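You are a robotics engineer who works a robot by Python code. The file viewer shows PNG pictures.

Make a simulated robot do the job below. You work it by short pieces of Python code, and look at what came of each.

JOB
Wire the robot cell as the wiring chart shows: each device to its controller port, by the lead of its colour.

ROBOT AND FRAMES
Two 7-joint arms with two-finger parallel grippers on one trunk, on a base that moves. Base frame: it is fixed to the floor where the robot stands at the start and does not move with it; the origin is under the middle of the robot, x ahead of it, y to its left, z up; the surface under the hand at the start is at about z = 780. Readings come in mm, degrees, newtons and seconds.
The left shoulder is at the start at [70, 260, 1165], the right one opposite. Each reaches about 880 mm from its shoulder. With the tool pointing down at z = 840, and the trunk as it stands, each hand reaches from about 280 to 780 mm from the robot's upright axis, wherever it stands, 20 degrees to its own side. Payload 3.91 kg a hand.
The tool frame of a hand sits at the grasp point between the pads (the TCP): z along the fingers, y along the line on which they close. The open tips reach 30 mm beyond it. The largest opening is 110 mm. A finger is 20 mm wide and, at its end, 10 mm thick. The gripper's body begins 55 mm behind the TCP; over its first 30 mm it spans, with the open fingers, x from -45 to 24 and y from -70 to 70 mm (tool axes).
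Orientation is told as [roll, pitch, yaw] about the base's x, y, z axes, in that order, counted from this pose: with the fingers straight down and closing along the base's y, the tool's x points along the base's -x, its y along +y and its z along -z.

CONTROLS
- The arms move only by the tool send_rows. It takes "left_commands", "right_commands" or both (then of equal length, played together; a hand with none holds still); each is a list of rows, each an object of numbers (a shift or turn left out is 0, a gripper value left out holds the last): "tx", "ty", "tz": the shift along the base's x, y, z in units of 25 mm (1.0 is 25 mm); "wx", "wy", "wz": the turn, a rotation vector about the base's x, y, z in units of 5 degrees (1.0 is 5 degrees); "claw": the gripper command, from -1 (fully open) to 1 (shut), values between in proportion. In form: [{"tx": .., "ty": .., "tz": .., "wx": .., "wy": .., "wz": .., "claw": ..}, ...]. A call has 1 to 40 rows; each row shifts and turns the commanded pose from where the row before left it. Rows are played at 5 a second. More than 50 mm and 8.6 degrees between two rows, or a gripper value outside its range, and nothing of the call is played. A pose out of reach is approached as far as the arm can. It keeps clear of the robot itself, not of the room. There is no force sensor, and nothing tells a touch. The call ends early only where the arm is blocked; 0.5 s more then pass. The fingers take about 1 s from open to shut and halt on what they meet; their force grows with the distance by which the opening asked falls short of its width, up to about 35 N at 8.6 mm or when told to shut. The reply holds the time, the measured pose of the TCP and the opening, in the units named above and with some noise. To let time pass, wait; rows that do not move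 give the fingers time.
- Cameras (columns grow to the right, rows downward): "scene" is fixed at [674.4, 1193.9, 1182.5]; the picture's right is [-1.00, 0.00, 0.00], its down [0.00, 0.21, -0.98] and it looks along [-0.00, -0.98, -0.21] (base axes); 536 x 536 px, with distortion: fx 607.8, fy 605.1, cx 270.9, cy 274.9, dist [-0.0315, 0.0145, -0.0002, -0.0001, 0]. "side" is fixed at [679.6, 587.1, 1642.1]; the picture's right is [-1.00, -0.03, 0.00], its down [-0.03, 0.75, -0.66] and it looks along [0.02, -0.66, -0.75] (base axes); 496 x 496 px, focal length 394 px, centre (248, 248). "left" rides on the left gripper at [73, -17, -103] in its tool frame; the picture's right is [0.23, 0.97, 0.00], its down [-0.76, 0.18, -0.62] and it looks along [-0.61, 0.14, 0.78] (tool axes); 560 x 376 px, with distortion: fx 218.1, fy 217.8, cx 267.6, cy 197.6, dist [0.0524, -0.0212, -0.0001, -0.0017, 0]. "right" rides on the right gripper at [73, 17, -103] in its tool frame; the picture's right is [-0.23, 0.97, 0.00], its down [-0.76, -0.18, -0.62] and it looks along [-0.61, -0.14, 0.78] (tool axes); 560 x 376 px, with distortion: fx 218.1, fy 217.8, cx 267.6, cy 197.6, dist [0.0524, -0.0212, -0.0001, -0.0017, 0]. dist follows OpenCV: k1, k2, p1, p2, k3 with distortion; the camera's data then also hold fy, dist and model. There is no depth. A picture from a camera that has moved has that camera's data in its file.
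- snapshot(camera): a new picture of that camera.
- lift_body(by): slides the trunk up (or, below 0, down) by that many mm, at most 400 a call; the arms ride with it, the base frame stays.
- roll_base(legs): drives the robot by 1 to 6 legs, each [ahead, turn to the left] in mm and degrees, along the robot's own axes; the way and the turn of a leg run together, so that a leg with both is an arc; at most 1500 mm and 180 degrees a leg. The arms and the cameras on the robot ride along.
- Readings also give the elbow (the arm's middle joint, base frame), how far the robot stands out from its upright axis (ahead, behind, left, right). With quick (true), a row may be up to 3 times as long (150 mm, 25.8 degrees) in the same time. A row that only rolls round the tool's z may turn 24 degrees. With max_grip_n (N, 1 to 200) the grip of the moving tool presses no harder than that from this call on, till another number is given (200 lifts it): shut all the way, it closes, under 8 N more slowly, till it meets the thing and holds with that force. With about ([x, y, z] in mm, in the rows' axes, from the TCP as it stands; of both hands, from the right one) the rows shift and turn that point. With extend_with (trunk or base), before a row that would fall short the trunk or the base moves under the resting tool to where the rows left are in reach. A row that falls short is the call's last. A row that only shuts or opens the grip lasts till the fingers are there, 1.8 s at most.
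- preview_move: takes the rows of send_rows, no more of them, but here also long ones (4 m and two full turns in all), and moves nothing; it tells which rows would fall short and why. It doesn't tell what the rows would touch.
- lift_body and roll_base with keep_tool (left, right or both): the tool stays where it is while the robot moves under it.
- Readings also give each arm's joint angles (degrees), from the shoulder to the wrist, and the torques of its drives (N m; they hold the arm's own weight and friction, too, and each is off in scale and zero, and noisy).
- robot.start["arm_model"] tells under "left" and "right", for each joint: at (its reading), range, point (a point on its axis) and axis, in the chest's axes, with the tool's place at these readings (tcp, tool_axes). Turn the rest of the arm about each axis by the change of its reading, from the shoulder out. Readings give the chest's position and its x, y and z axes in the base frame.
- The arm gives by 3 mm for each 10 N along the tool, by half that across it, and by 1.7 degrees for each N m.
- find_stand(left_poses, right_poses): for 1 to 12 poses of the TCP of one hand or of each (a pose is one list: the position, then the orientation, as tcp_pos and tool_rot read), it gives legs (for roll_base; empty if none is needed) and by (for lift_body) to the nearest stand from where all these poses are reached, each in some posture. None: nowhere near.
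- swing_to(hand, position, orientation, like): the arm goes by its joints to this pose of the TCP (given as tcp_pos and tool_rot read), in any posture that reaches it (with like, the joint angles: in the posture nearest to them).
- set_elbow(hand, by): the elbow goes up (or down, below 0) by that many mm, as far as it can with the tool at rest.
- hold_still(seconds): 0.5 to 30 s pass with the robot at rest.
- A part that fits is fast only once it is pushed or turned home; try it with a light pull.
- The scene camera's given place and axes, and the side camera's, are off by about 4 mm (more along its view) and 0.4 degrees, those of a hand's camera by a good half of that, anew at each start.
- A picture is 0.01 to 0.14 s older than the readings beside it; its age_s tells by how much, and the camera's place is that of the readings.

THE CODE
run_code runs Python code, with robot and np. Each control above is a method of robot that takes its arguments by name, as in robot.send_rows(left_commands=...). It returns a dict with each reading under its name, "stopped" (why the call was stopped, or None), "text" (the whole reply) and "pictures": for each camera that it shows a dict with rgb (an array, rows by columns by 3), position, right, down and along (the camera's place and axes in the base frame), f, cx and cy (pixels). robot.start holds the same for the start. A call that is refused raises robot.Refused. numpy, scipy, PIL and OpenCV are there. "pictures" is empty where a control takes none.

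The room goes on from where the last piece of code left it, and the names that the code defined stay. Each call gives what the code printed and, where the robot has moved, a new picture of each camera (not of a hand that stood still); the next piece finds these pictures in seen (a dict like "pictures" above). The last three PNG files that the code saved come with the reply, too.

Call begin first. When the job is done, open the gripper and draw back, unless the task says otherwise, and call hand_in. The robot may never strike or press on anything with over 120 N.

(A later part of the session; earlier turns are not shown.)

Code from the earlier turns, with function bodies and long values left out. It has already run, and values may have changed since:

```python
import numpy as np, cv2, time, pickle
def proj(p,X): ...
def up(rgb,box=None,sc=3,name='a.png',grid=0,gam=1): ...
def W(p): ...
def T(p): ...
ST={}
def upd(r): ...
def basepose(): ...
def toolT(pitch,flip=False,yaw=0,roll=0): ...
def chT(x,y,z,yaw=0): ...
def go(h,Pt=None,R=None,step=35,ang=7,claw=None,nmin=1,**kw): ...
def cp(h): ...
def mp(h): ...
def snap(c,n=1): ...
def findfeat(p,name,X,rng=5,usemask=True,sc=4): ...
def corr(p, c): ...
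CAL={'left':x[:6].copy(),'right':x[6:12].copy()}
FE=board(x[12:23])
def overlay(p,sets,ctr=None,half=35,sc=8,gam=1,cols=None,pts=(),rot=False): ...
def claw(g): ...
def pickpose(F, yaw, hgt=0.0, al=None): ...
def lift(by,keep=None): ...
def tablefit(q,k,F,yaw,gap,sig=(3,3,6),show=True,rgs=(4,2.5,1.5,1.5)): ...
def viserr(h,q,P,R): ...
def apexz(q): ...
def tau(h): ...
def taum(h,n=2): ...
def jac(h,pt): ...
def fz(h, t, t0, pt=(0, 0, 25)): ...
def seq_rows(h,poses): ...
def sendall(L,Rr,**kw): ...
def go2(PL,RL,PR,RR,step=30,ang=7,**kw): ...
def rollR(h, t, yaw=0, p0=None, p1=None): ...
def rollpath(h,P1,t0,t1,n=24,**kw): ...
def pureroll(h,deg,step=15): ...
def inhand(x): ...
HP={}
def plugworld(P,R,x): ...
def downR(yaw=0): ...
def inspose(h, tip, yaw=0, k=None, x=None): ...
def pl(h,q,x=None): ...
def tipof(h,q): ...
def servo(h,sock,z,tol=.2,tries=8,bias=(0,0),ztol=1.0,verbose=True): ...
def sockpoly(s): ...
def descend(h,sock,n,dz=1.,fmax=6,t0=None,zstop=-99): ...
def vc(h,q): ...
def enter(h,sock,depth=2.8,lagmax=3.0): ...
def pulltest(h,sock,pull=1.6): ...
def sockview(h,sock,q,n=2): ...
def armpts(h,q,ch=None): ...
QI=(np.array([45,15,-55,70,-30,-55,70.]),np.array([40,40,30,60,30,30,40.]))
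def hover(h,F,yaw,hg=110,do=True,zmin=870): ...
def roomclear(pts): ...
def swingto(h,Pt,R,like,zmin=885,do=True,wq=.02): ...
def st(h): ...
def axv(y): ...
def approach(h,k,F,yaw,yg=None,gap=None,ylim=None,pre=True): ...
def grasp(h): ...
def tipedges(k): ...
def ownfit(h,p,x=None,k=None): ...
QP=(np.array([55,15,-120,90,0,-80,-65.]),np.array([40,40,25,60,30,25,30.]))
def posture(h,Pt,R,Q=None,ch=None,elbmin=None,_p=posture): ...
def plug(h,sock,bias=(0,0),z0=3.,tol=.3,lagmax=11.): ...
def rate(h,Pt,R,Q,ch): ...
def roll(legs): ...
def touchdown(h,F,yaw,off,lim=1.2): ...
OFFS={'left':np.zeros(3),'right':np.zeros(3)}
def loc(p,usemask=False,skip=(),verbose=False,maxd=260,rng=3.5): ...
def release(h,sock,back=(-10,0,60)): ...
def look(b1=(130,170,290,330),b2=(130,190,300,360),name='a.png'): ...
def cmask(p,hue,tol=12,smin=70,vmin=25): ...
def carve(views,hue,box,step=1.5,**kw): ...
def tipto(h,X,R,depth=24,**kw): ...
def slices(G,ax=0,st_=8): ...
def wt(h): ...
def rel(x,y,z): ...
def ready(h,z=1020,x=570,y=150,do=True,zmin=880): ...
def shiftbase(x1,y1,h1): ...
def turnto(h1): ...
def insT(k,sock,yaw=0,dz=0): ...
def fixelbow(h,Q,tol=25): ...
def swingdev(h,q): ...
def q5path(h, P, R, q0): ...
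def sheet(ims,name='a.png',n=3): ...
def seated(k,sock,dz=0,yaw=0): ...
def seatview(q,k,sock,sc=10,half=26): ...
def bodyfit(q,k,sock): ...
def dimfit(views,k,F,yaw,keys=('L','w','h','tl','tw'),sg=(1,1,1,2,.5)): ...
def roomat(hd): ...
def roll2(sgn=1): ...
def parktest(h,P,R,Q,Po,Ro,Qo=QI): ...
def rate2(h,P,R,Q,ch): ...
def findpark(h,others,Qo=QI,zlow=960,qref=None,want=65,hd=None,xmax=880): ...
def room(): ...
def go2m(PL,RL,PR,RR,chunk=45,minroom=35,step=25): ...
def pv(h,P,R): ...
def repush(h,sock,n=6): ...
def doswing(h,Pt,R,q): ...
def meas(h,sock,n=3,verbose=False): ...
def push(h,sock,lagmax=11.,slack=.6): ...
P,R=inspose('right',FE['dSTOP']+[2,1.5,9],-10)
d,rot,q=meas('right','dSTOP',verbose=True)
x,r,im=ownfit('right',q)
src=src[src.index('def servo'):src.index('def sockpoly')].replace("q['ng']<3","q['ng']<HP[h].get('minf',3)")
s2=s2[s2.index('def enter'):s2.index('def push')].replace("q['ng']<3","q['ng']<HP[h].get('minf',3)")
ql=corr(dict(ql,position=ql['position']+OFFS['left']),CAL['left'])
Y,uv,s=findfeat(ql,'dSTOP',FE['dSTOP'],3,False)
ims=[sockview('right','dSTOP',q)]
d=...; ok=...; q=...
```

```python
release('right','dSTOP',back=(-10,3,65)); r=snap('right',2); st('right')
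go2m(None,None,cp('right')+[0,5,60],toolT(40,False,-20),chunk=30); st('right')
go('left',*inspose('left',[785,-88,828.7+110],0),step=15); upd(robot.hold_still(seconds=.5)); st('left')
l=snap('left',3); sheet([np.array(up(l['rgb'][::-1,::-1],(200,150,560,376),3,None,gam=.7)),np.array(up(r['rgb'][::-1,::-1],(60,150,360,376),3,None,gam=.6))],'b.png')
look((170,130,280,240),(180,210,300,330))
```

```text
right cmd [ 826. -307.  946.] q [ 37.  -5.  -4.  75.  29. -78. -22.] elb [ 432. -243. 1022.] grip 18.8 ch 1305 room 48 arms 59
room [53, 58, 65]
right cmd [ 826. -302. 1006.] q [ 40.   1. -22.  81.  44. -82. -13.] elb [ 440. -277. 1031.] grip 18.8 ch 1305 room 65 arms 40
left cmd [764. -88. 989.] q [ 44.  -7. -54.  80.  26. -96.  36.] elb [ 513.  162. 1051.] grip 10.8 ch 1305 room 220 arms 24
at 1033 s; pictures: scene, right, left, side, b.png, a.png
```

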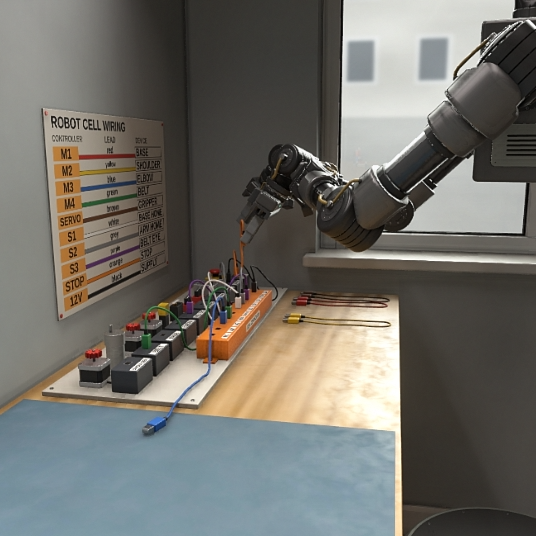

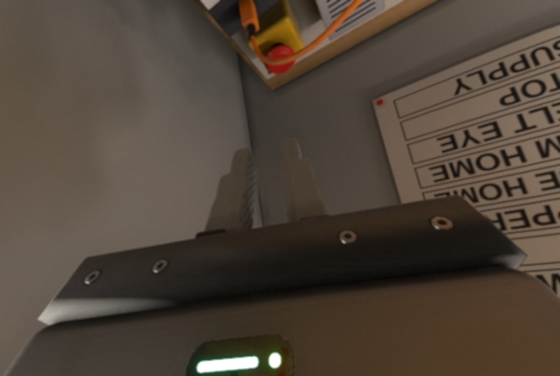

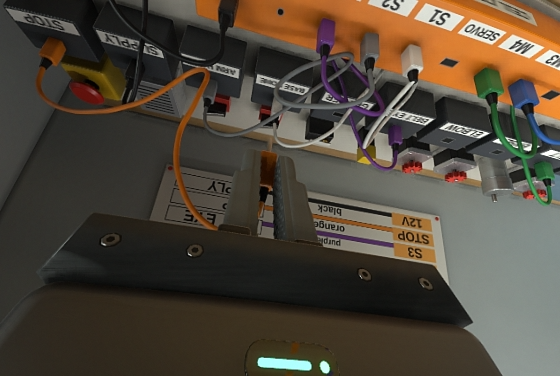

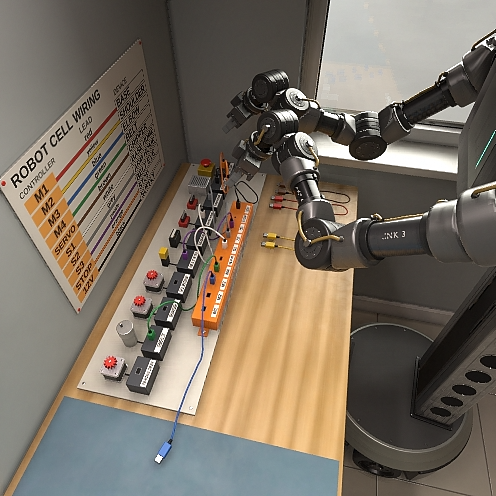

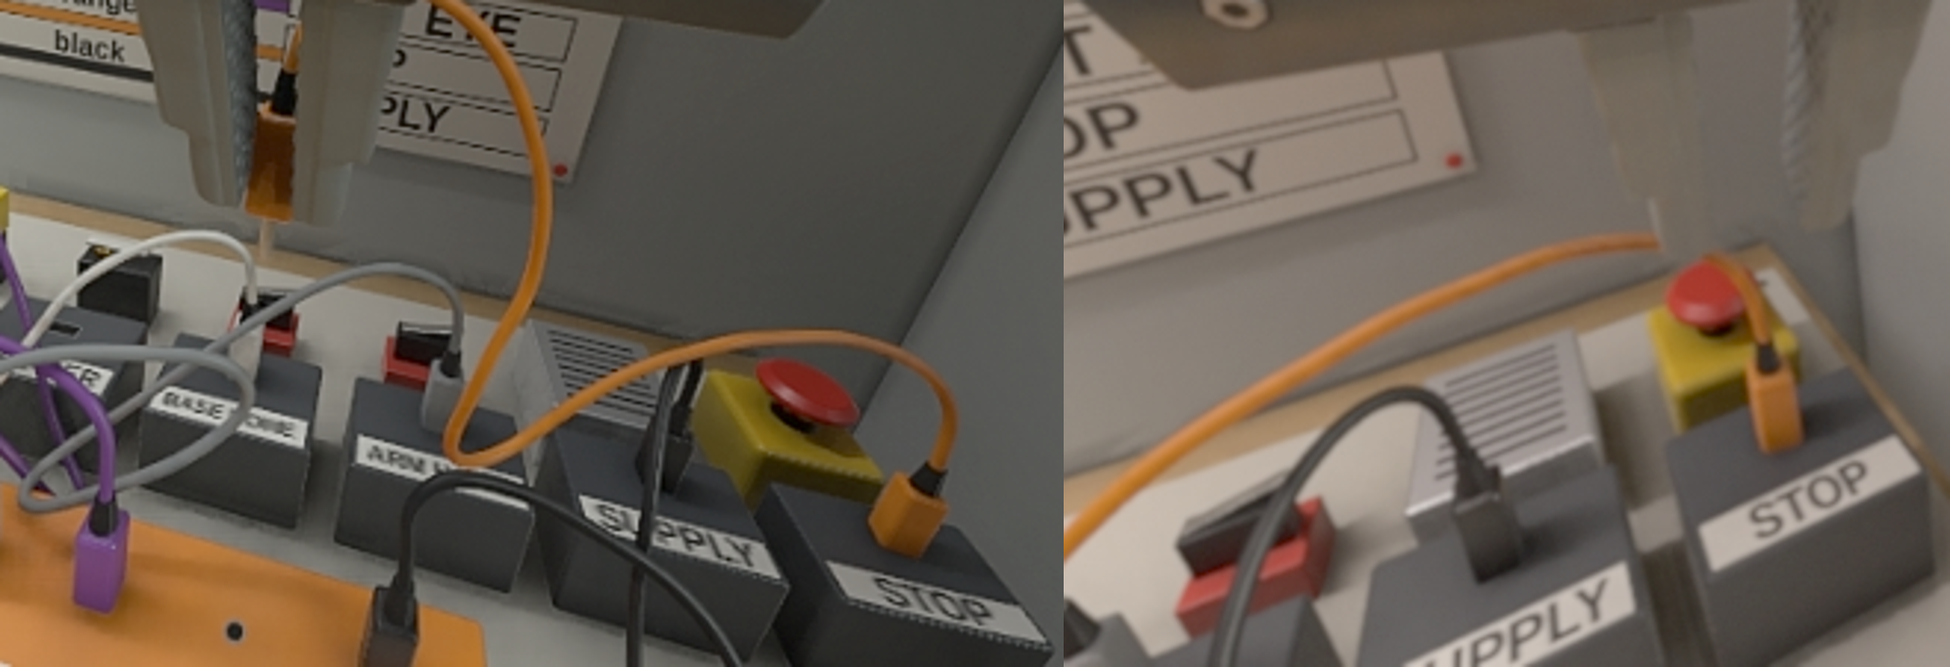

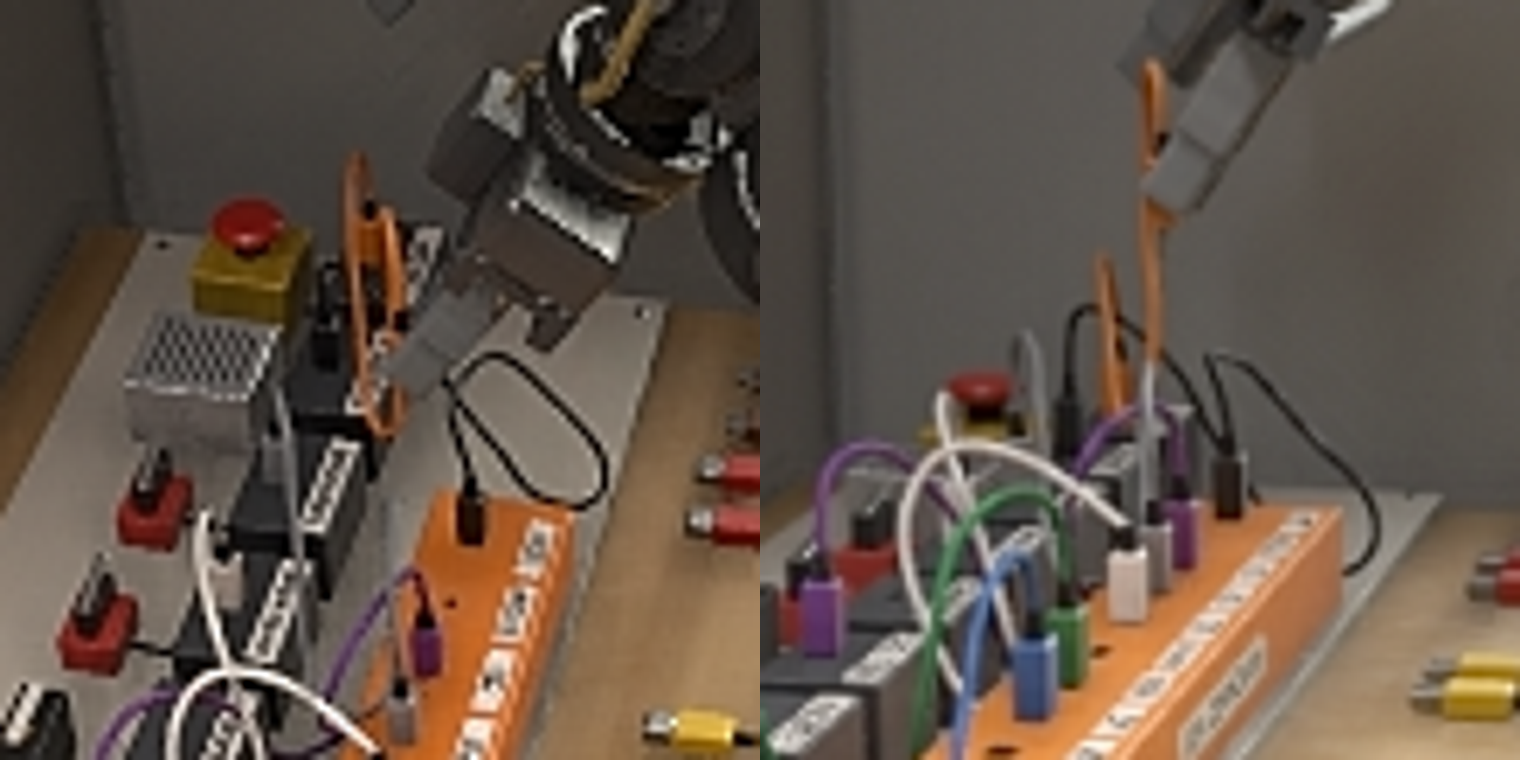

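```python
pk=findpark('right',[inspose('left',FE['cSTOP']+[0,0,dz]) for dz in(0,100)],want=55); swingto('right',*pk)
go('left',*inspose('left',[765,-95,828.7+65],0),step=12); upd(robot.hold_still(seconds=.5)); l1=snap('left',2)
go('left',*inspose('left',[766,-97,828.7+22],0),step=10); upd(robot.hold_still(seconds=.5)); st('left')
d,rot,q=meas('left','cSTOP',verbose=True); x,r,im=ownfit('left',q); print(d,rot,q['ng'],x)
sheet([np.array(up(a['rgb'][::-1,::-1],(180,130,500,356),3,None,gam=.7)) for a in(l1,q)]+[im,sockview('left','cSTOP',q)],n=2)
```

```text
park [ 50.   2. -19.  90.  43. -90. -13.] [  55.   55. 1105.  880.] [ 842. -307. 1161.]
swing right [ 50.   2. -19.  90.  43. -90. -12.] ikerr 0.0 low 957 overboard 968 gap 24 room 55
right cmd [ 842. -307. 1161.] q [ 50.   2. -19.  91.  43. -90. -12.] elb [ 483. -293. 1082.] grip 18.8 ch 1305 room 55 arms 58
left cmd [745. -97. 901.] q [ 38.  -8. -58.  72.  26. -85.  39.] elb [ 480.  161. 1021.] grip 10.8 ch 1305 room 214 arms 100
loc [-1.39  0.87 -0.51  0.    0.03 -0.03] [('SERVO', 0.1), ('L_SERVO', 0.06), ('L_S1', 0.06), ('L_S2', 0.06), ('L_S3', 0.04), ('L_cSTOP', 0.19), ('L_12V', 0.04)]
[-5.08 -0.46 21.42] [-0.08  0.   -0.08] 7 [16.48  3.35 -0.4   0.    0.    0.  ]
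at 1038 s; pictures: scene, right, left, side, a.png
```

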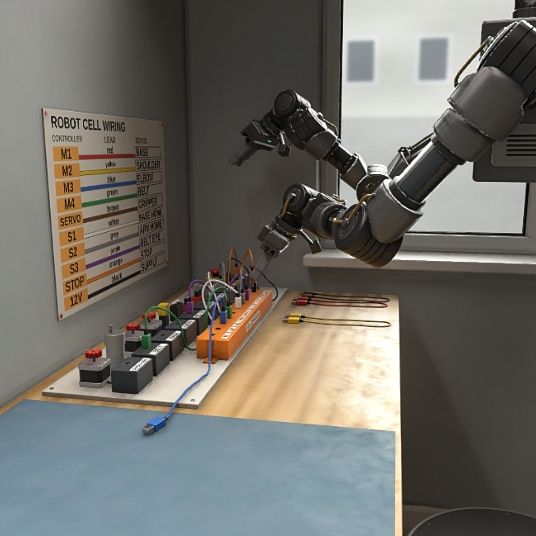

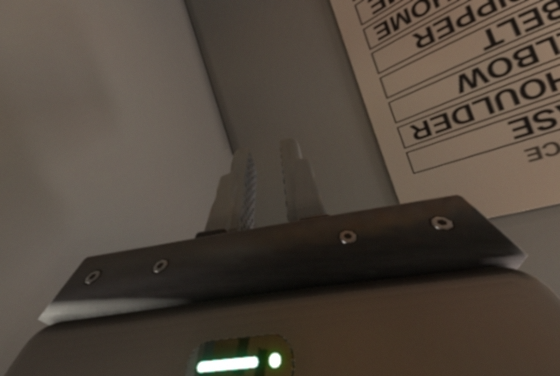

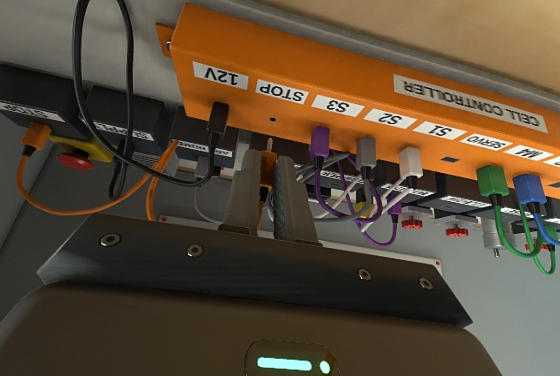

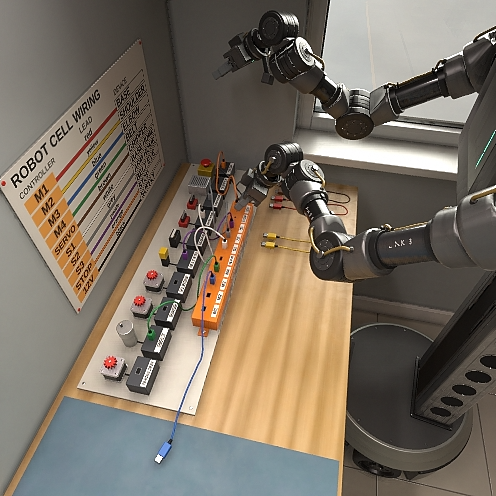

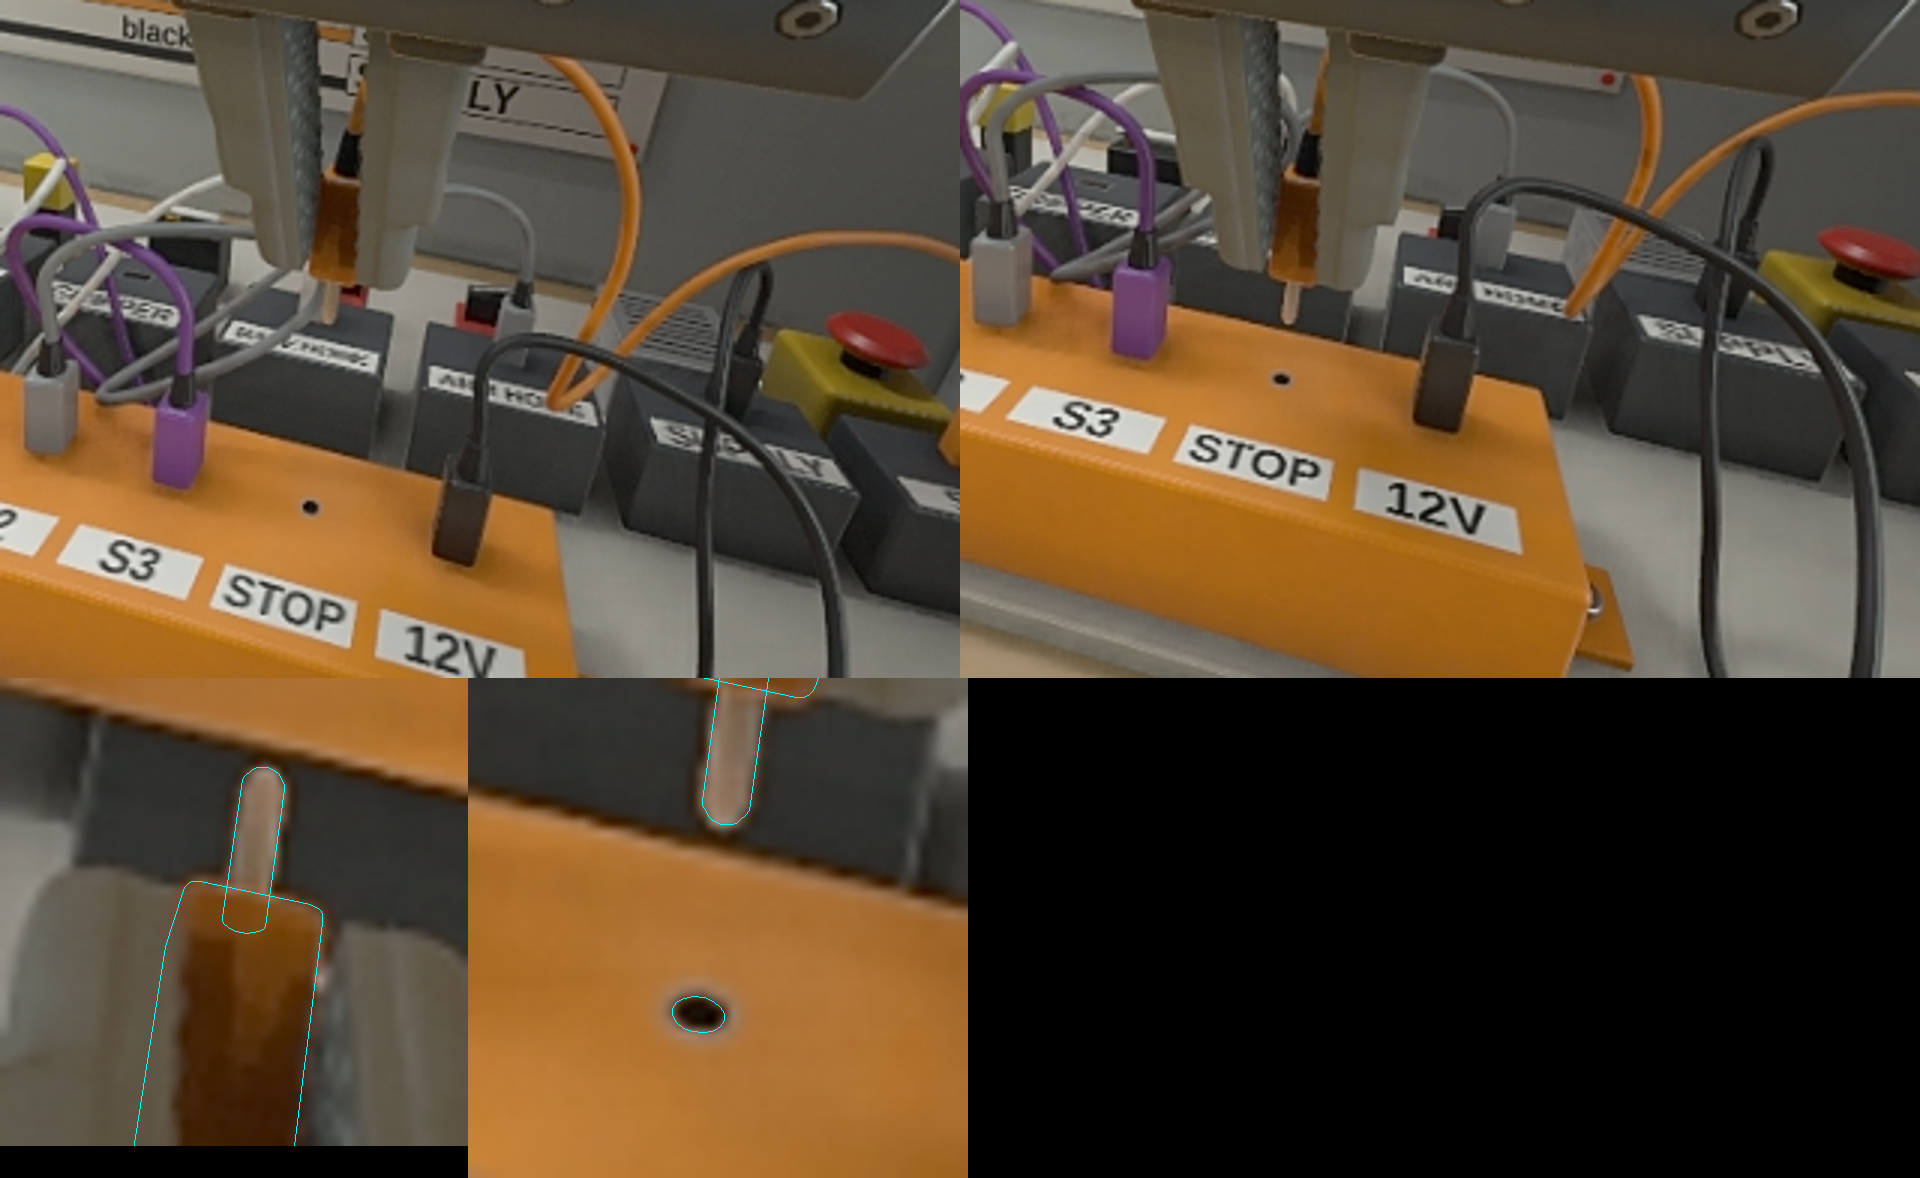

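```python
HP['left']['x'][0]=16.4
ok=plug('left','cSTOP'); st('left')
```

```text
servo [ 0.44 -0.11 10.72] [-0.1   0.01 -0.1 ] 7
 servo [-0.27  0.73  2.51] [-0.04  0.02 -0.05] 7
 servo [-0.11 -0.4   2.34] [-0.07 -0.01 -0.07] 7
 servo [-0.07 -0.51  2.47] [-0.09 -0.02 -0.08] 7
 servo [-0.01  0.32  3.18] [-0.05  0.15 -0.05] 7
 servo [-0.84 -0.74  2.88] [-0.06 -0.01 -0.09] 7
 servo [0.14 0.09 2.89] [-0.08  0.14 -0.06] 7
 enter (0.3 0.4 2.4|0.5) (0.9 -0.9 1.5|0.5) (1.1 -0.9 0.2|0.2) (1.1 0.0 -1.1|-0.0) (1.0 -0.2 -1.2|0.9) (0.8 -0.2 -2.2|0.9) (0.8 -0.1 -2.9|1.1)
 push (0.8 -0.1 -4.3|1.2 n7) (0.8 -0.1 -4.9|2.1 n7) (0.9 -0.1 -7.1|1.4 n7) (0.8 -0.1 -7.8|2.2 n7) (0.9 -0.0 -8.3|3.2 n7) (0.8 -0.1 -8.9|4.1 n7) (0.8 -0.1 -9.1|5.4 n7) (0.7 -0.1 -10.0|6.0 n7) (0.8 -0.1 -10.4|7.1 n7) (0.9 -0.1 -14.4|4.6 n7) (0.8 -0.1 -14.4|6.1 n7) (0.9 -0.1 -14.5|7.5 n7)
 pull: depth 14.48 14.45 14.39  force 0.6 [  0.67  -0.03 -14.39]
cSTOP seated 10.8
left cmd [751. -96. 864.] q [ 36.  -9. -55.  66.  24. -78.  39.] elb [ 469.  152. 1015.] grip 10.8 ch 1304 room 203 arms 121
at 1052 s; pictures: scene, left, side, a.png
```

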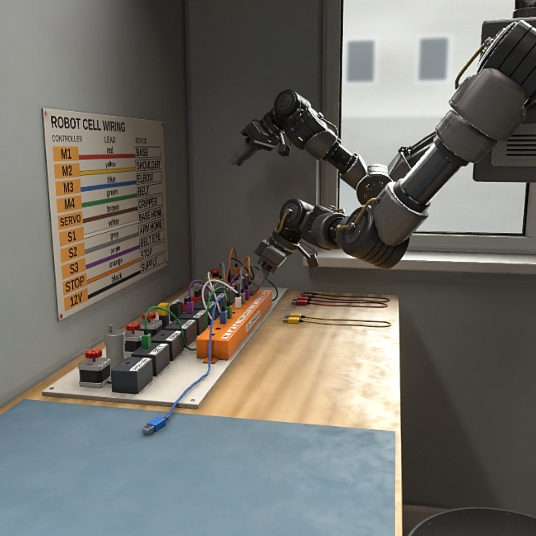

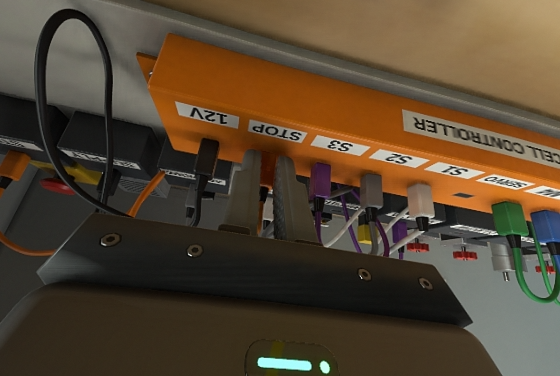

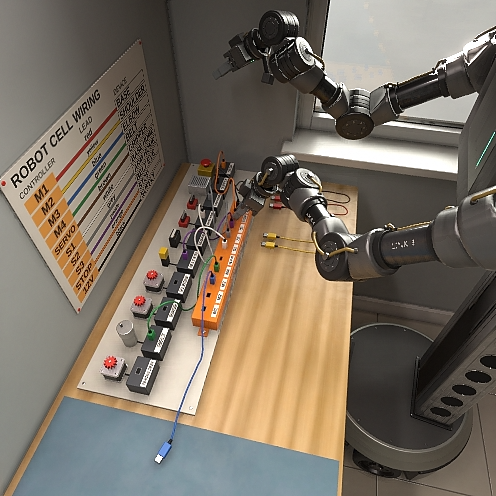

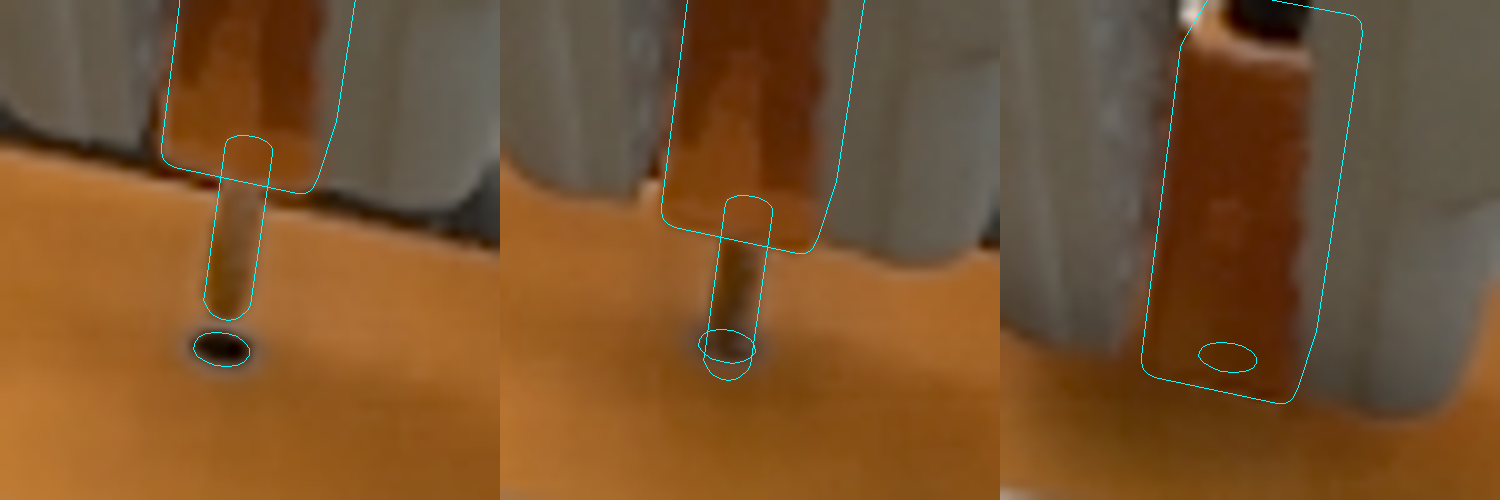

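```python
release('left','cSTOP',back=(-20,5,55)); q=loc(snap('left',3))
sheet([seatview(q,'J','cSTOP',8),seatview(q,'B','12V',8),seatview(q,'J','S3',8),seatview(q,'J','S2',8),np.array(up(q['rgb'][::-1,::-1],(100,150,560,376),3.5,None,gam=.7))],n=4)
go('left',cp('left')+[-10,120,60],step=25); st('left')
bx,by,_=basepose()
for hd in(-22,-28,-34,-40):
    ch=chT(bx,by,1345,hd)
    print(hd,'brown',rate2('left',*pickpose([674,-286],-2),QP,ch),rate2('left',*pickpose([674,-286],-10),QP,ch),rate2('right',*pickpose([672,-330],-30),QP,ch),rate2('right',*pickpose([672,-330],-22,110),QP,ch),rate2('left',[665,-105,895],toolT(44,True,-20),QP,ch))
for hd in(-6,0,6,12):
    ch=chT(bx,by,1300,hd); print(hd,rate2('left',*insT('U','SERVO'),QI,ch),rate2('right',*insT('U','GRIPPER'),QI,ch))
```

```text
left cmd [712.  29. 997.] q [  38.   11.  -56.  108.   29. -108.   35.] elb [ 505.  279. 1019.] grip 18.6 ch 1304 room 270 arms 169
-22 brown l m1 r21 ERR14 l m2 r24 r m5 r21 r m1 r44 l m35 r219
-28 brown l m4 r8 l m11 r24 r m6 r21 r m1 r44 l m32 r219
-34 brown l m13 r8 l m18 r24 r m25 r21 r m18 r44 l m29 r219
-40 brown l m21 r8 l m26 r24 r m18 r21 r m26 r44 l m27 r219
-6 l m31 r236 r m13 r144
0 l m28 r236 r m22 r144
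6 l m23 r236 r m29 r144
12 l m17 r236 r m35 r144
at 1057 s; pictures: scene, left, side, a.png
```

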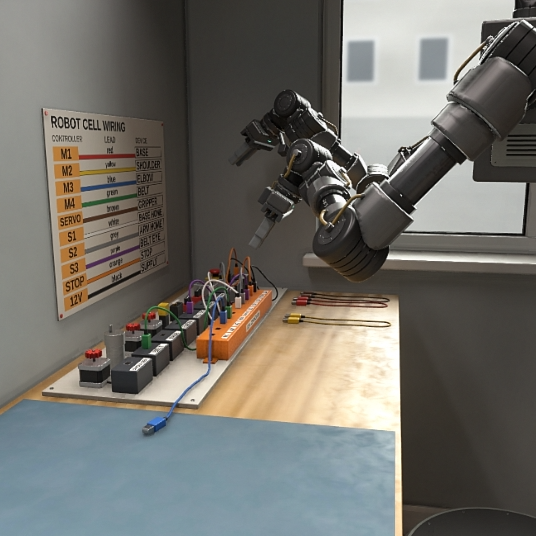

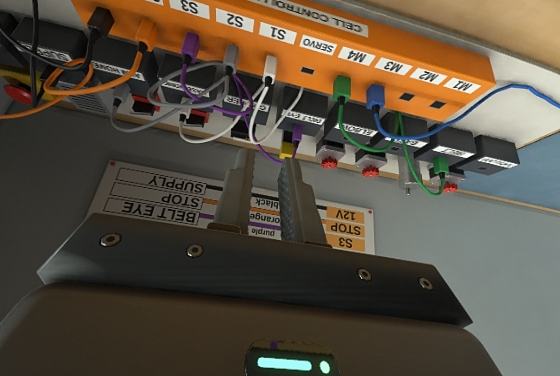

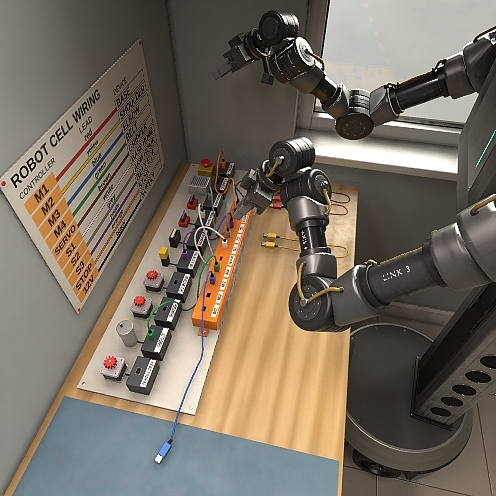

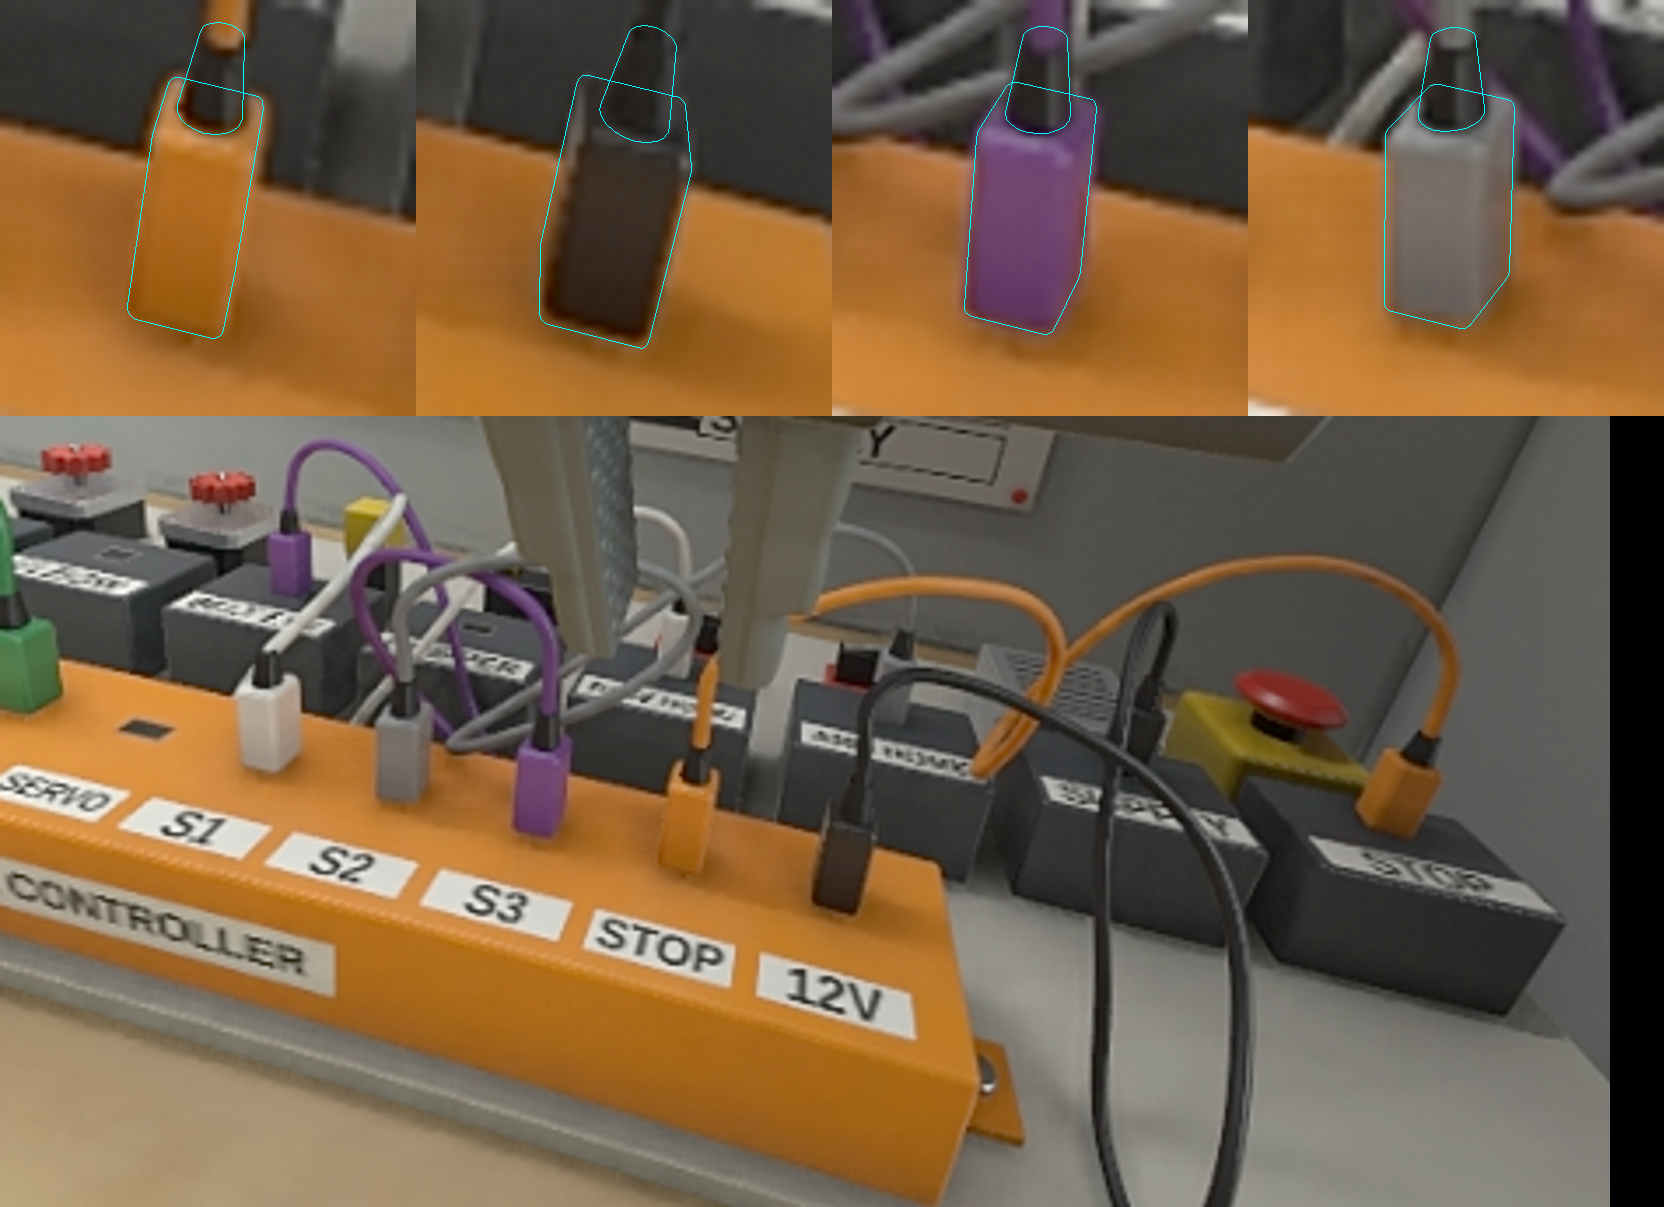

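```python
lift(40)
ready('left',z=1040,x=560,y=200)
ch=chT(bx,by,1345,-34); qh=posture('right',*pickpose([672,-330],-25,110),QP,ch)[0]; print(qh.round())
pk=findpark('right',[pickpose([674,-286],-14,hg) for hg in(0,110)],QP,qref=qh,hd=-34,want=60)
swingto('right',*pk,do=False)
for yw in(-10,-14,-18):
    qq=posture('left',*pickpose([674,-286],yw),QP,ch)[0]; print(yw,qq.round(),armpts('left',qq,ch).round().tolist())
```

```text
swing left [ 47.  42. -72. 122. -15. -79. -89.] ikerr 0.0 low 986 overboard 996 gap 172 room 229
left cmd [ 730.  140. 1040.] q [ 47.  42. -70. 122. -18. -79. -87.] elb [ 512.  466. 1144.] grip 18.6 ch 1343 room 244 arms 293
[  29.    6.  -67.   84.   36.  -55. -153.]
park [  49.   -1.  -58.   92.   35.  -54. -152.] [  60.   60. 1099.  789.] [ 836.  -25. 1227.]
swing right [  49.   -1.  -58.   92.   35.  -54. -152.] ikerr 0.0 low 1034 overboard 1158 gap 99 room 56
-10 [  47.   -5. -106.   54.    2.  -80.  -61.] [[538.0, -1.0, 1082.0], [520.0, -94.0, 1014.0], [503.0, -188.0, 946.0], [483.0, -252.0, 907.0], [528.0, -260.0, 877.0], [664.0, -284.0, 787.0], [594.0, -272.0, 921.0], [559.0, -321.0, 839.0], [578.0, -213.0, 839.0]]
-14 [  48.   -3. -109.   58.    2.  -78.  -61.] [[551.0, 7.0, 1086.0], [530.0, -84.0, 1016.0], [508.0, -176.0, 947.0], [485.0, -239.0, 907.0], [530.0, -250.0, 877.0], [664.0, -284.0, 787.0], [595.0, -266.0, 921.0], [556.0, -313.0, 839.0], [583.0, -207.0, 839.0]]
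-18 [  49.   -1. -112.   61.    3.  -76.  -61.] [[564.0, 14.0, 1091.0], [539.0, -75.0, 1019.0], [514.0, -165.0, 948.0], [489.0, -226.0, 907.0], [533.0, -240.0, 877.0], [665.0, -283.0, 787.0], [596.0, -261.0, 921.0], [555.0, -305.0, 839.0], [589.0, -200.0, 839.0]]
at 1061 s; pictures: scene, right, left, side
```

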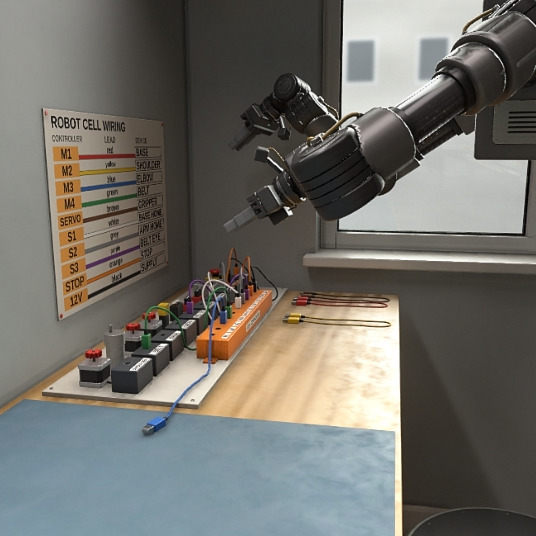

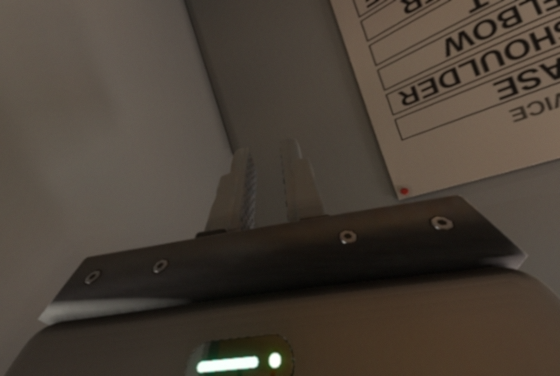

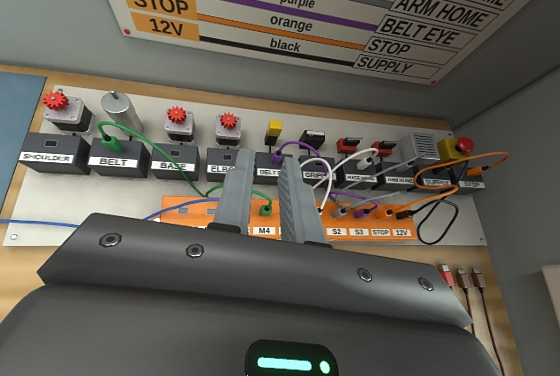

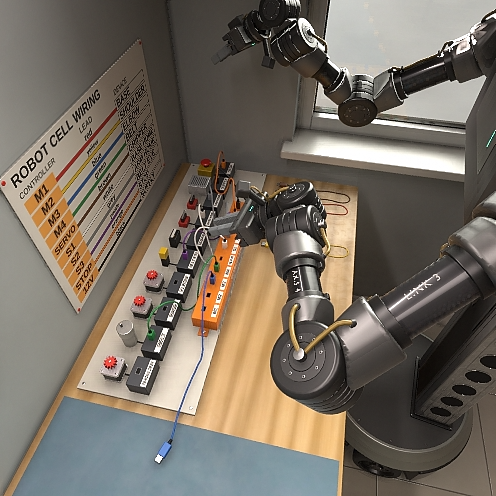

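```python
swingto('right',*pk); ra=roomat(-33); print(ra); assert min(ra)>40
turnto(-33); st('right'); st('left')
P,R=pickpose([668,-270],-12,110); q,e,el=posture('left',P,R); swingto('left',P,R,q,zmin=845)
VU=[]
for F,yw,hg in[([668,-270],-12,45),([664,-286],-10,28),([655,-300],-16,28)]:
    go('left',*pickpose(F,yw,hg),step=25,claw=claw(60)); upd(robot.hold_still(seconds=.6)); q=loc(snap('left',4)); VU.append(q); print(q['ng'],q['feat'])
st('left')
sheet([np.array(up(q['rgb'],(200,100,400,240),4.5,None,gam=.6)) for q in VU],n=2)
```

```text
swing right [  49.   -1.  -58.   92.   35.  -54. -152.] ikerr 0.0 low 1034 overboard 1158 gap 99 room 56
right cmd [ 836.  -25. 1227.] q [  68.    9.  -85.   93.   32.  -63. -117.] elb [ 526. -322. 1206.] grip 18.8 ch 1344 room 103 arms 97
[103, 73, 30, -3]
Traceback (most recent call last):
  File "code212", line 1, in <module>
    swingto('right',*pk); ra=roomat(-33); print(ra); assert min(ra)>40
                                                            ^^^^^^^^^^
AssertionError
at 1063 s; pictures: scene, right, side
```

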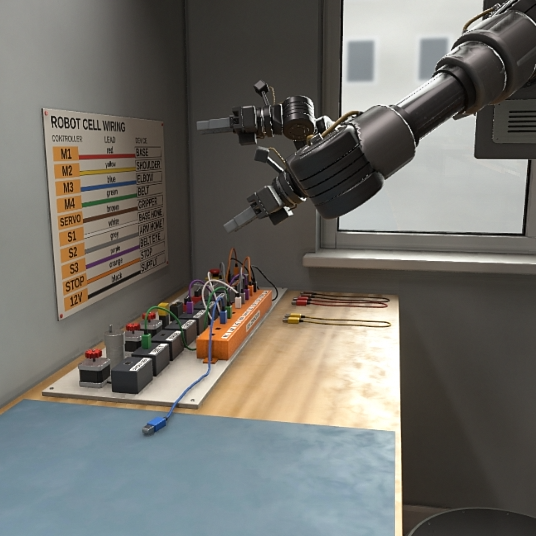

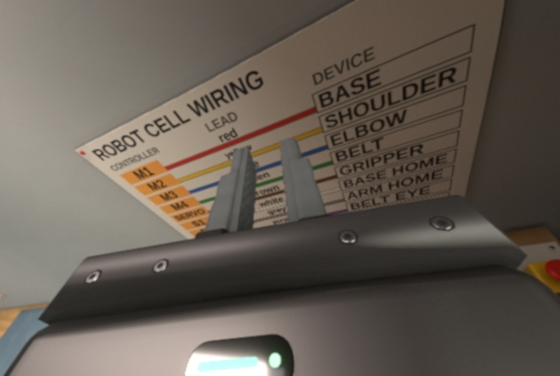

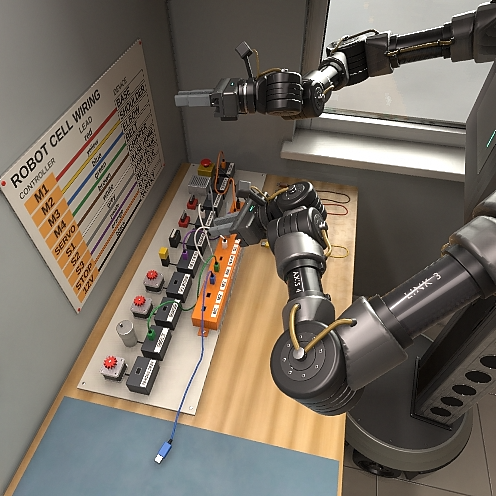

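```python
zt=armpts('right',pk[2])[0]; print(zt)
upd(robot.set_elbow(hand='right',by=float(zt[2]-T(ST['right_elbow'])[2]-5))); st('right')
ra=roomat(-33); print(ra); assert min(ra)>40
turnto(-33); st('right'); st('left')
P,R=pickpose([668,-270],-12,110); q,e,el=posture('left',P,R); swingto('left',P,R,q,zmin=845)
VU=[]
for F,yw,hg in[([668,-270],-12,45),([664,-286],-10,28),([655,-300],-16,28)]:
    go('left',*pickpose(F,yw,hg),step=25,claw=claw(60)); upd(robot.hold_still(seconds=.6)); q=loc(snap('left',4)); VU.append(q); print(q['ng'],q['feat'])
st('left')
sheet([np.array(up(q['rgb'],(200,100,400,240),4.5,None,gam=.6)) for q in VU],n=2)
```

```text
[ 479.71 -256.62 1110.29]
right cmd [ 836.  -25. 1227.] q [  48.   -1.  -57.   92.   35.  -54. -154.] elb [ 477. -252. 1106.] grip 18.8 ch 1344 room 133 arms 98
[134, 148, 112, 68]
base [148.5  22.1 -33.3] None
[148.5  22.1 -33.3]
right cmd [ 753. -313. 1227.] q [  48.   -1.  -57.   92.   35.  -54. -153.] elb [ 329. -365. 1106.] grip 18.8 ch 1344 room 70 arms 98
left cmd [ 725. -117. 1040.] q [ 47.  42. -72. 122. -15. -79. -89.] elb [ 664.  271. 1146.] grip 18.6 ch 1344 room 254 arms 98
swing left [  53.    5. -100.   83.    4.  -96.  -71.] ikerr 0.0 low 882 overboard 966 gap 46 room 70
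left cmd [ 634. -263.  914.] q [ 53.   5. -98.  83.  -4. -96. -66.] elb [ 600.   41. 1109.] grip 18.6 ch 1342 room 69 arms 53
1 [('L_12V', 0.01)]
0 []
0 []
left cmd [ 621. -290.  832.] q [  50.   -3. -108.   64.   -3.  -82.  -59.] elb [ 559.    5. 1097.] grip 59.4 ch 1343 room 22 arms 109
at 1073 s; pictures: scene, right, left, side, a.png
```

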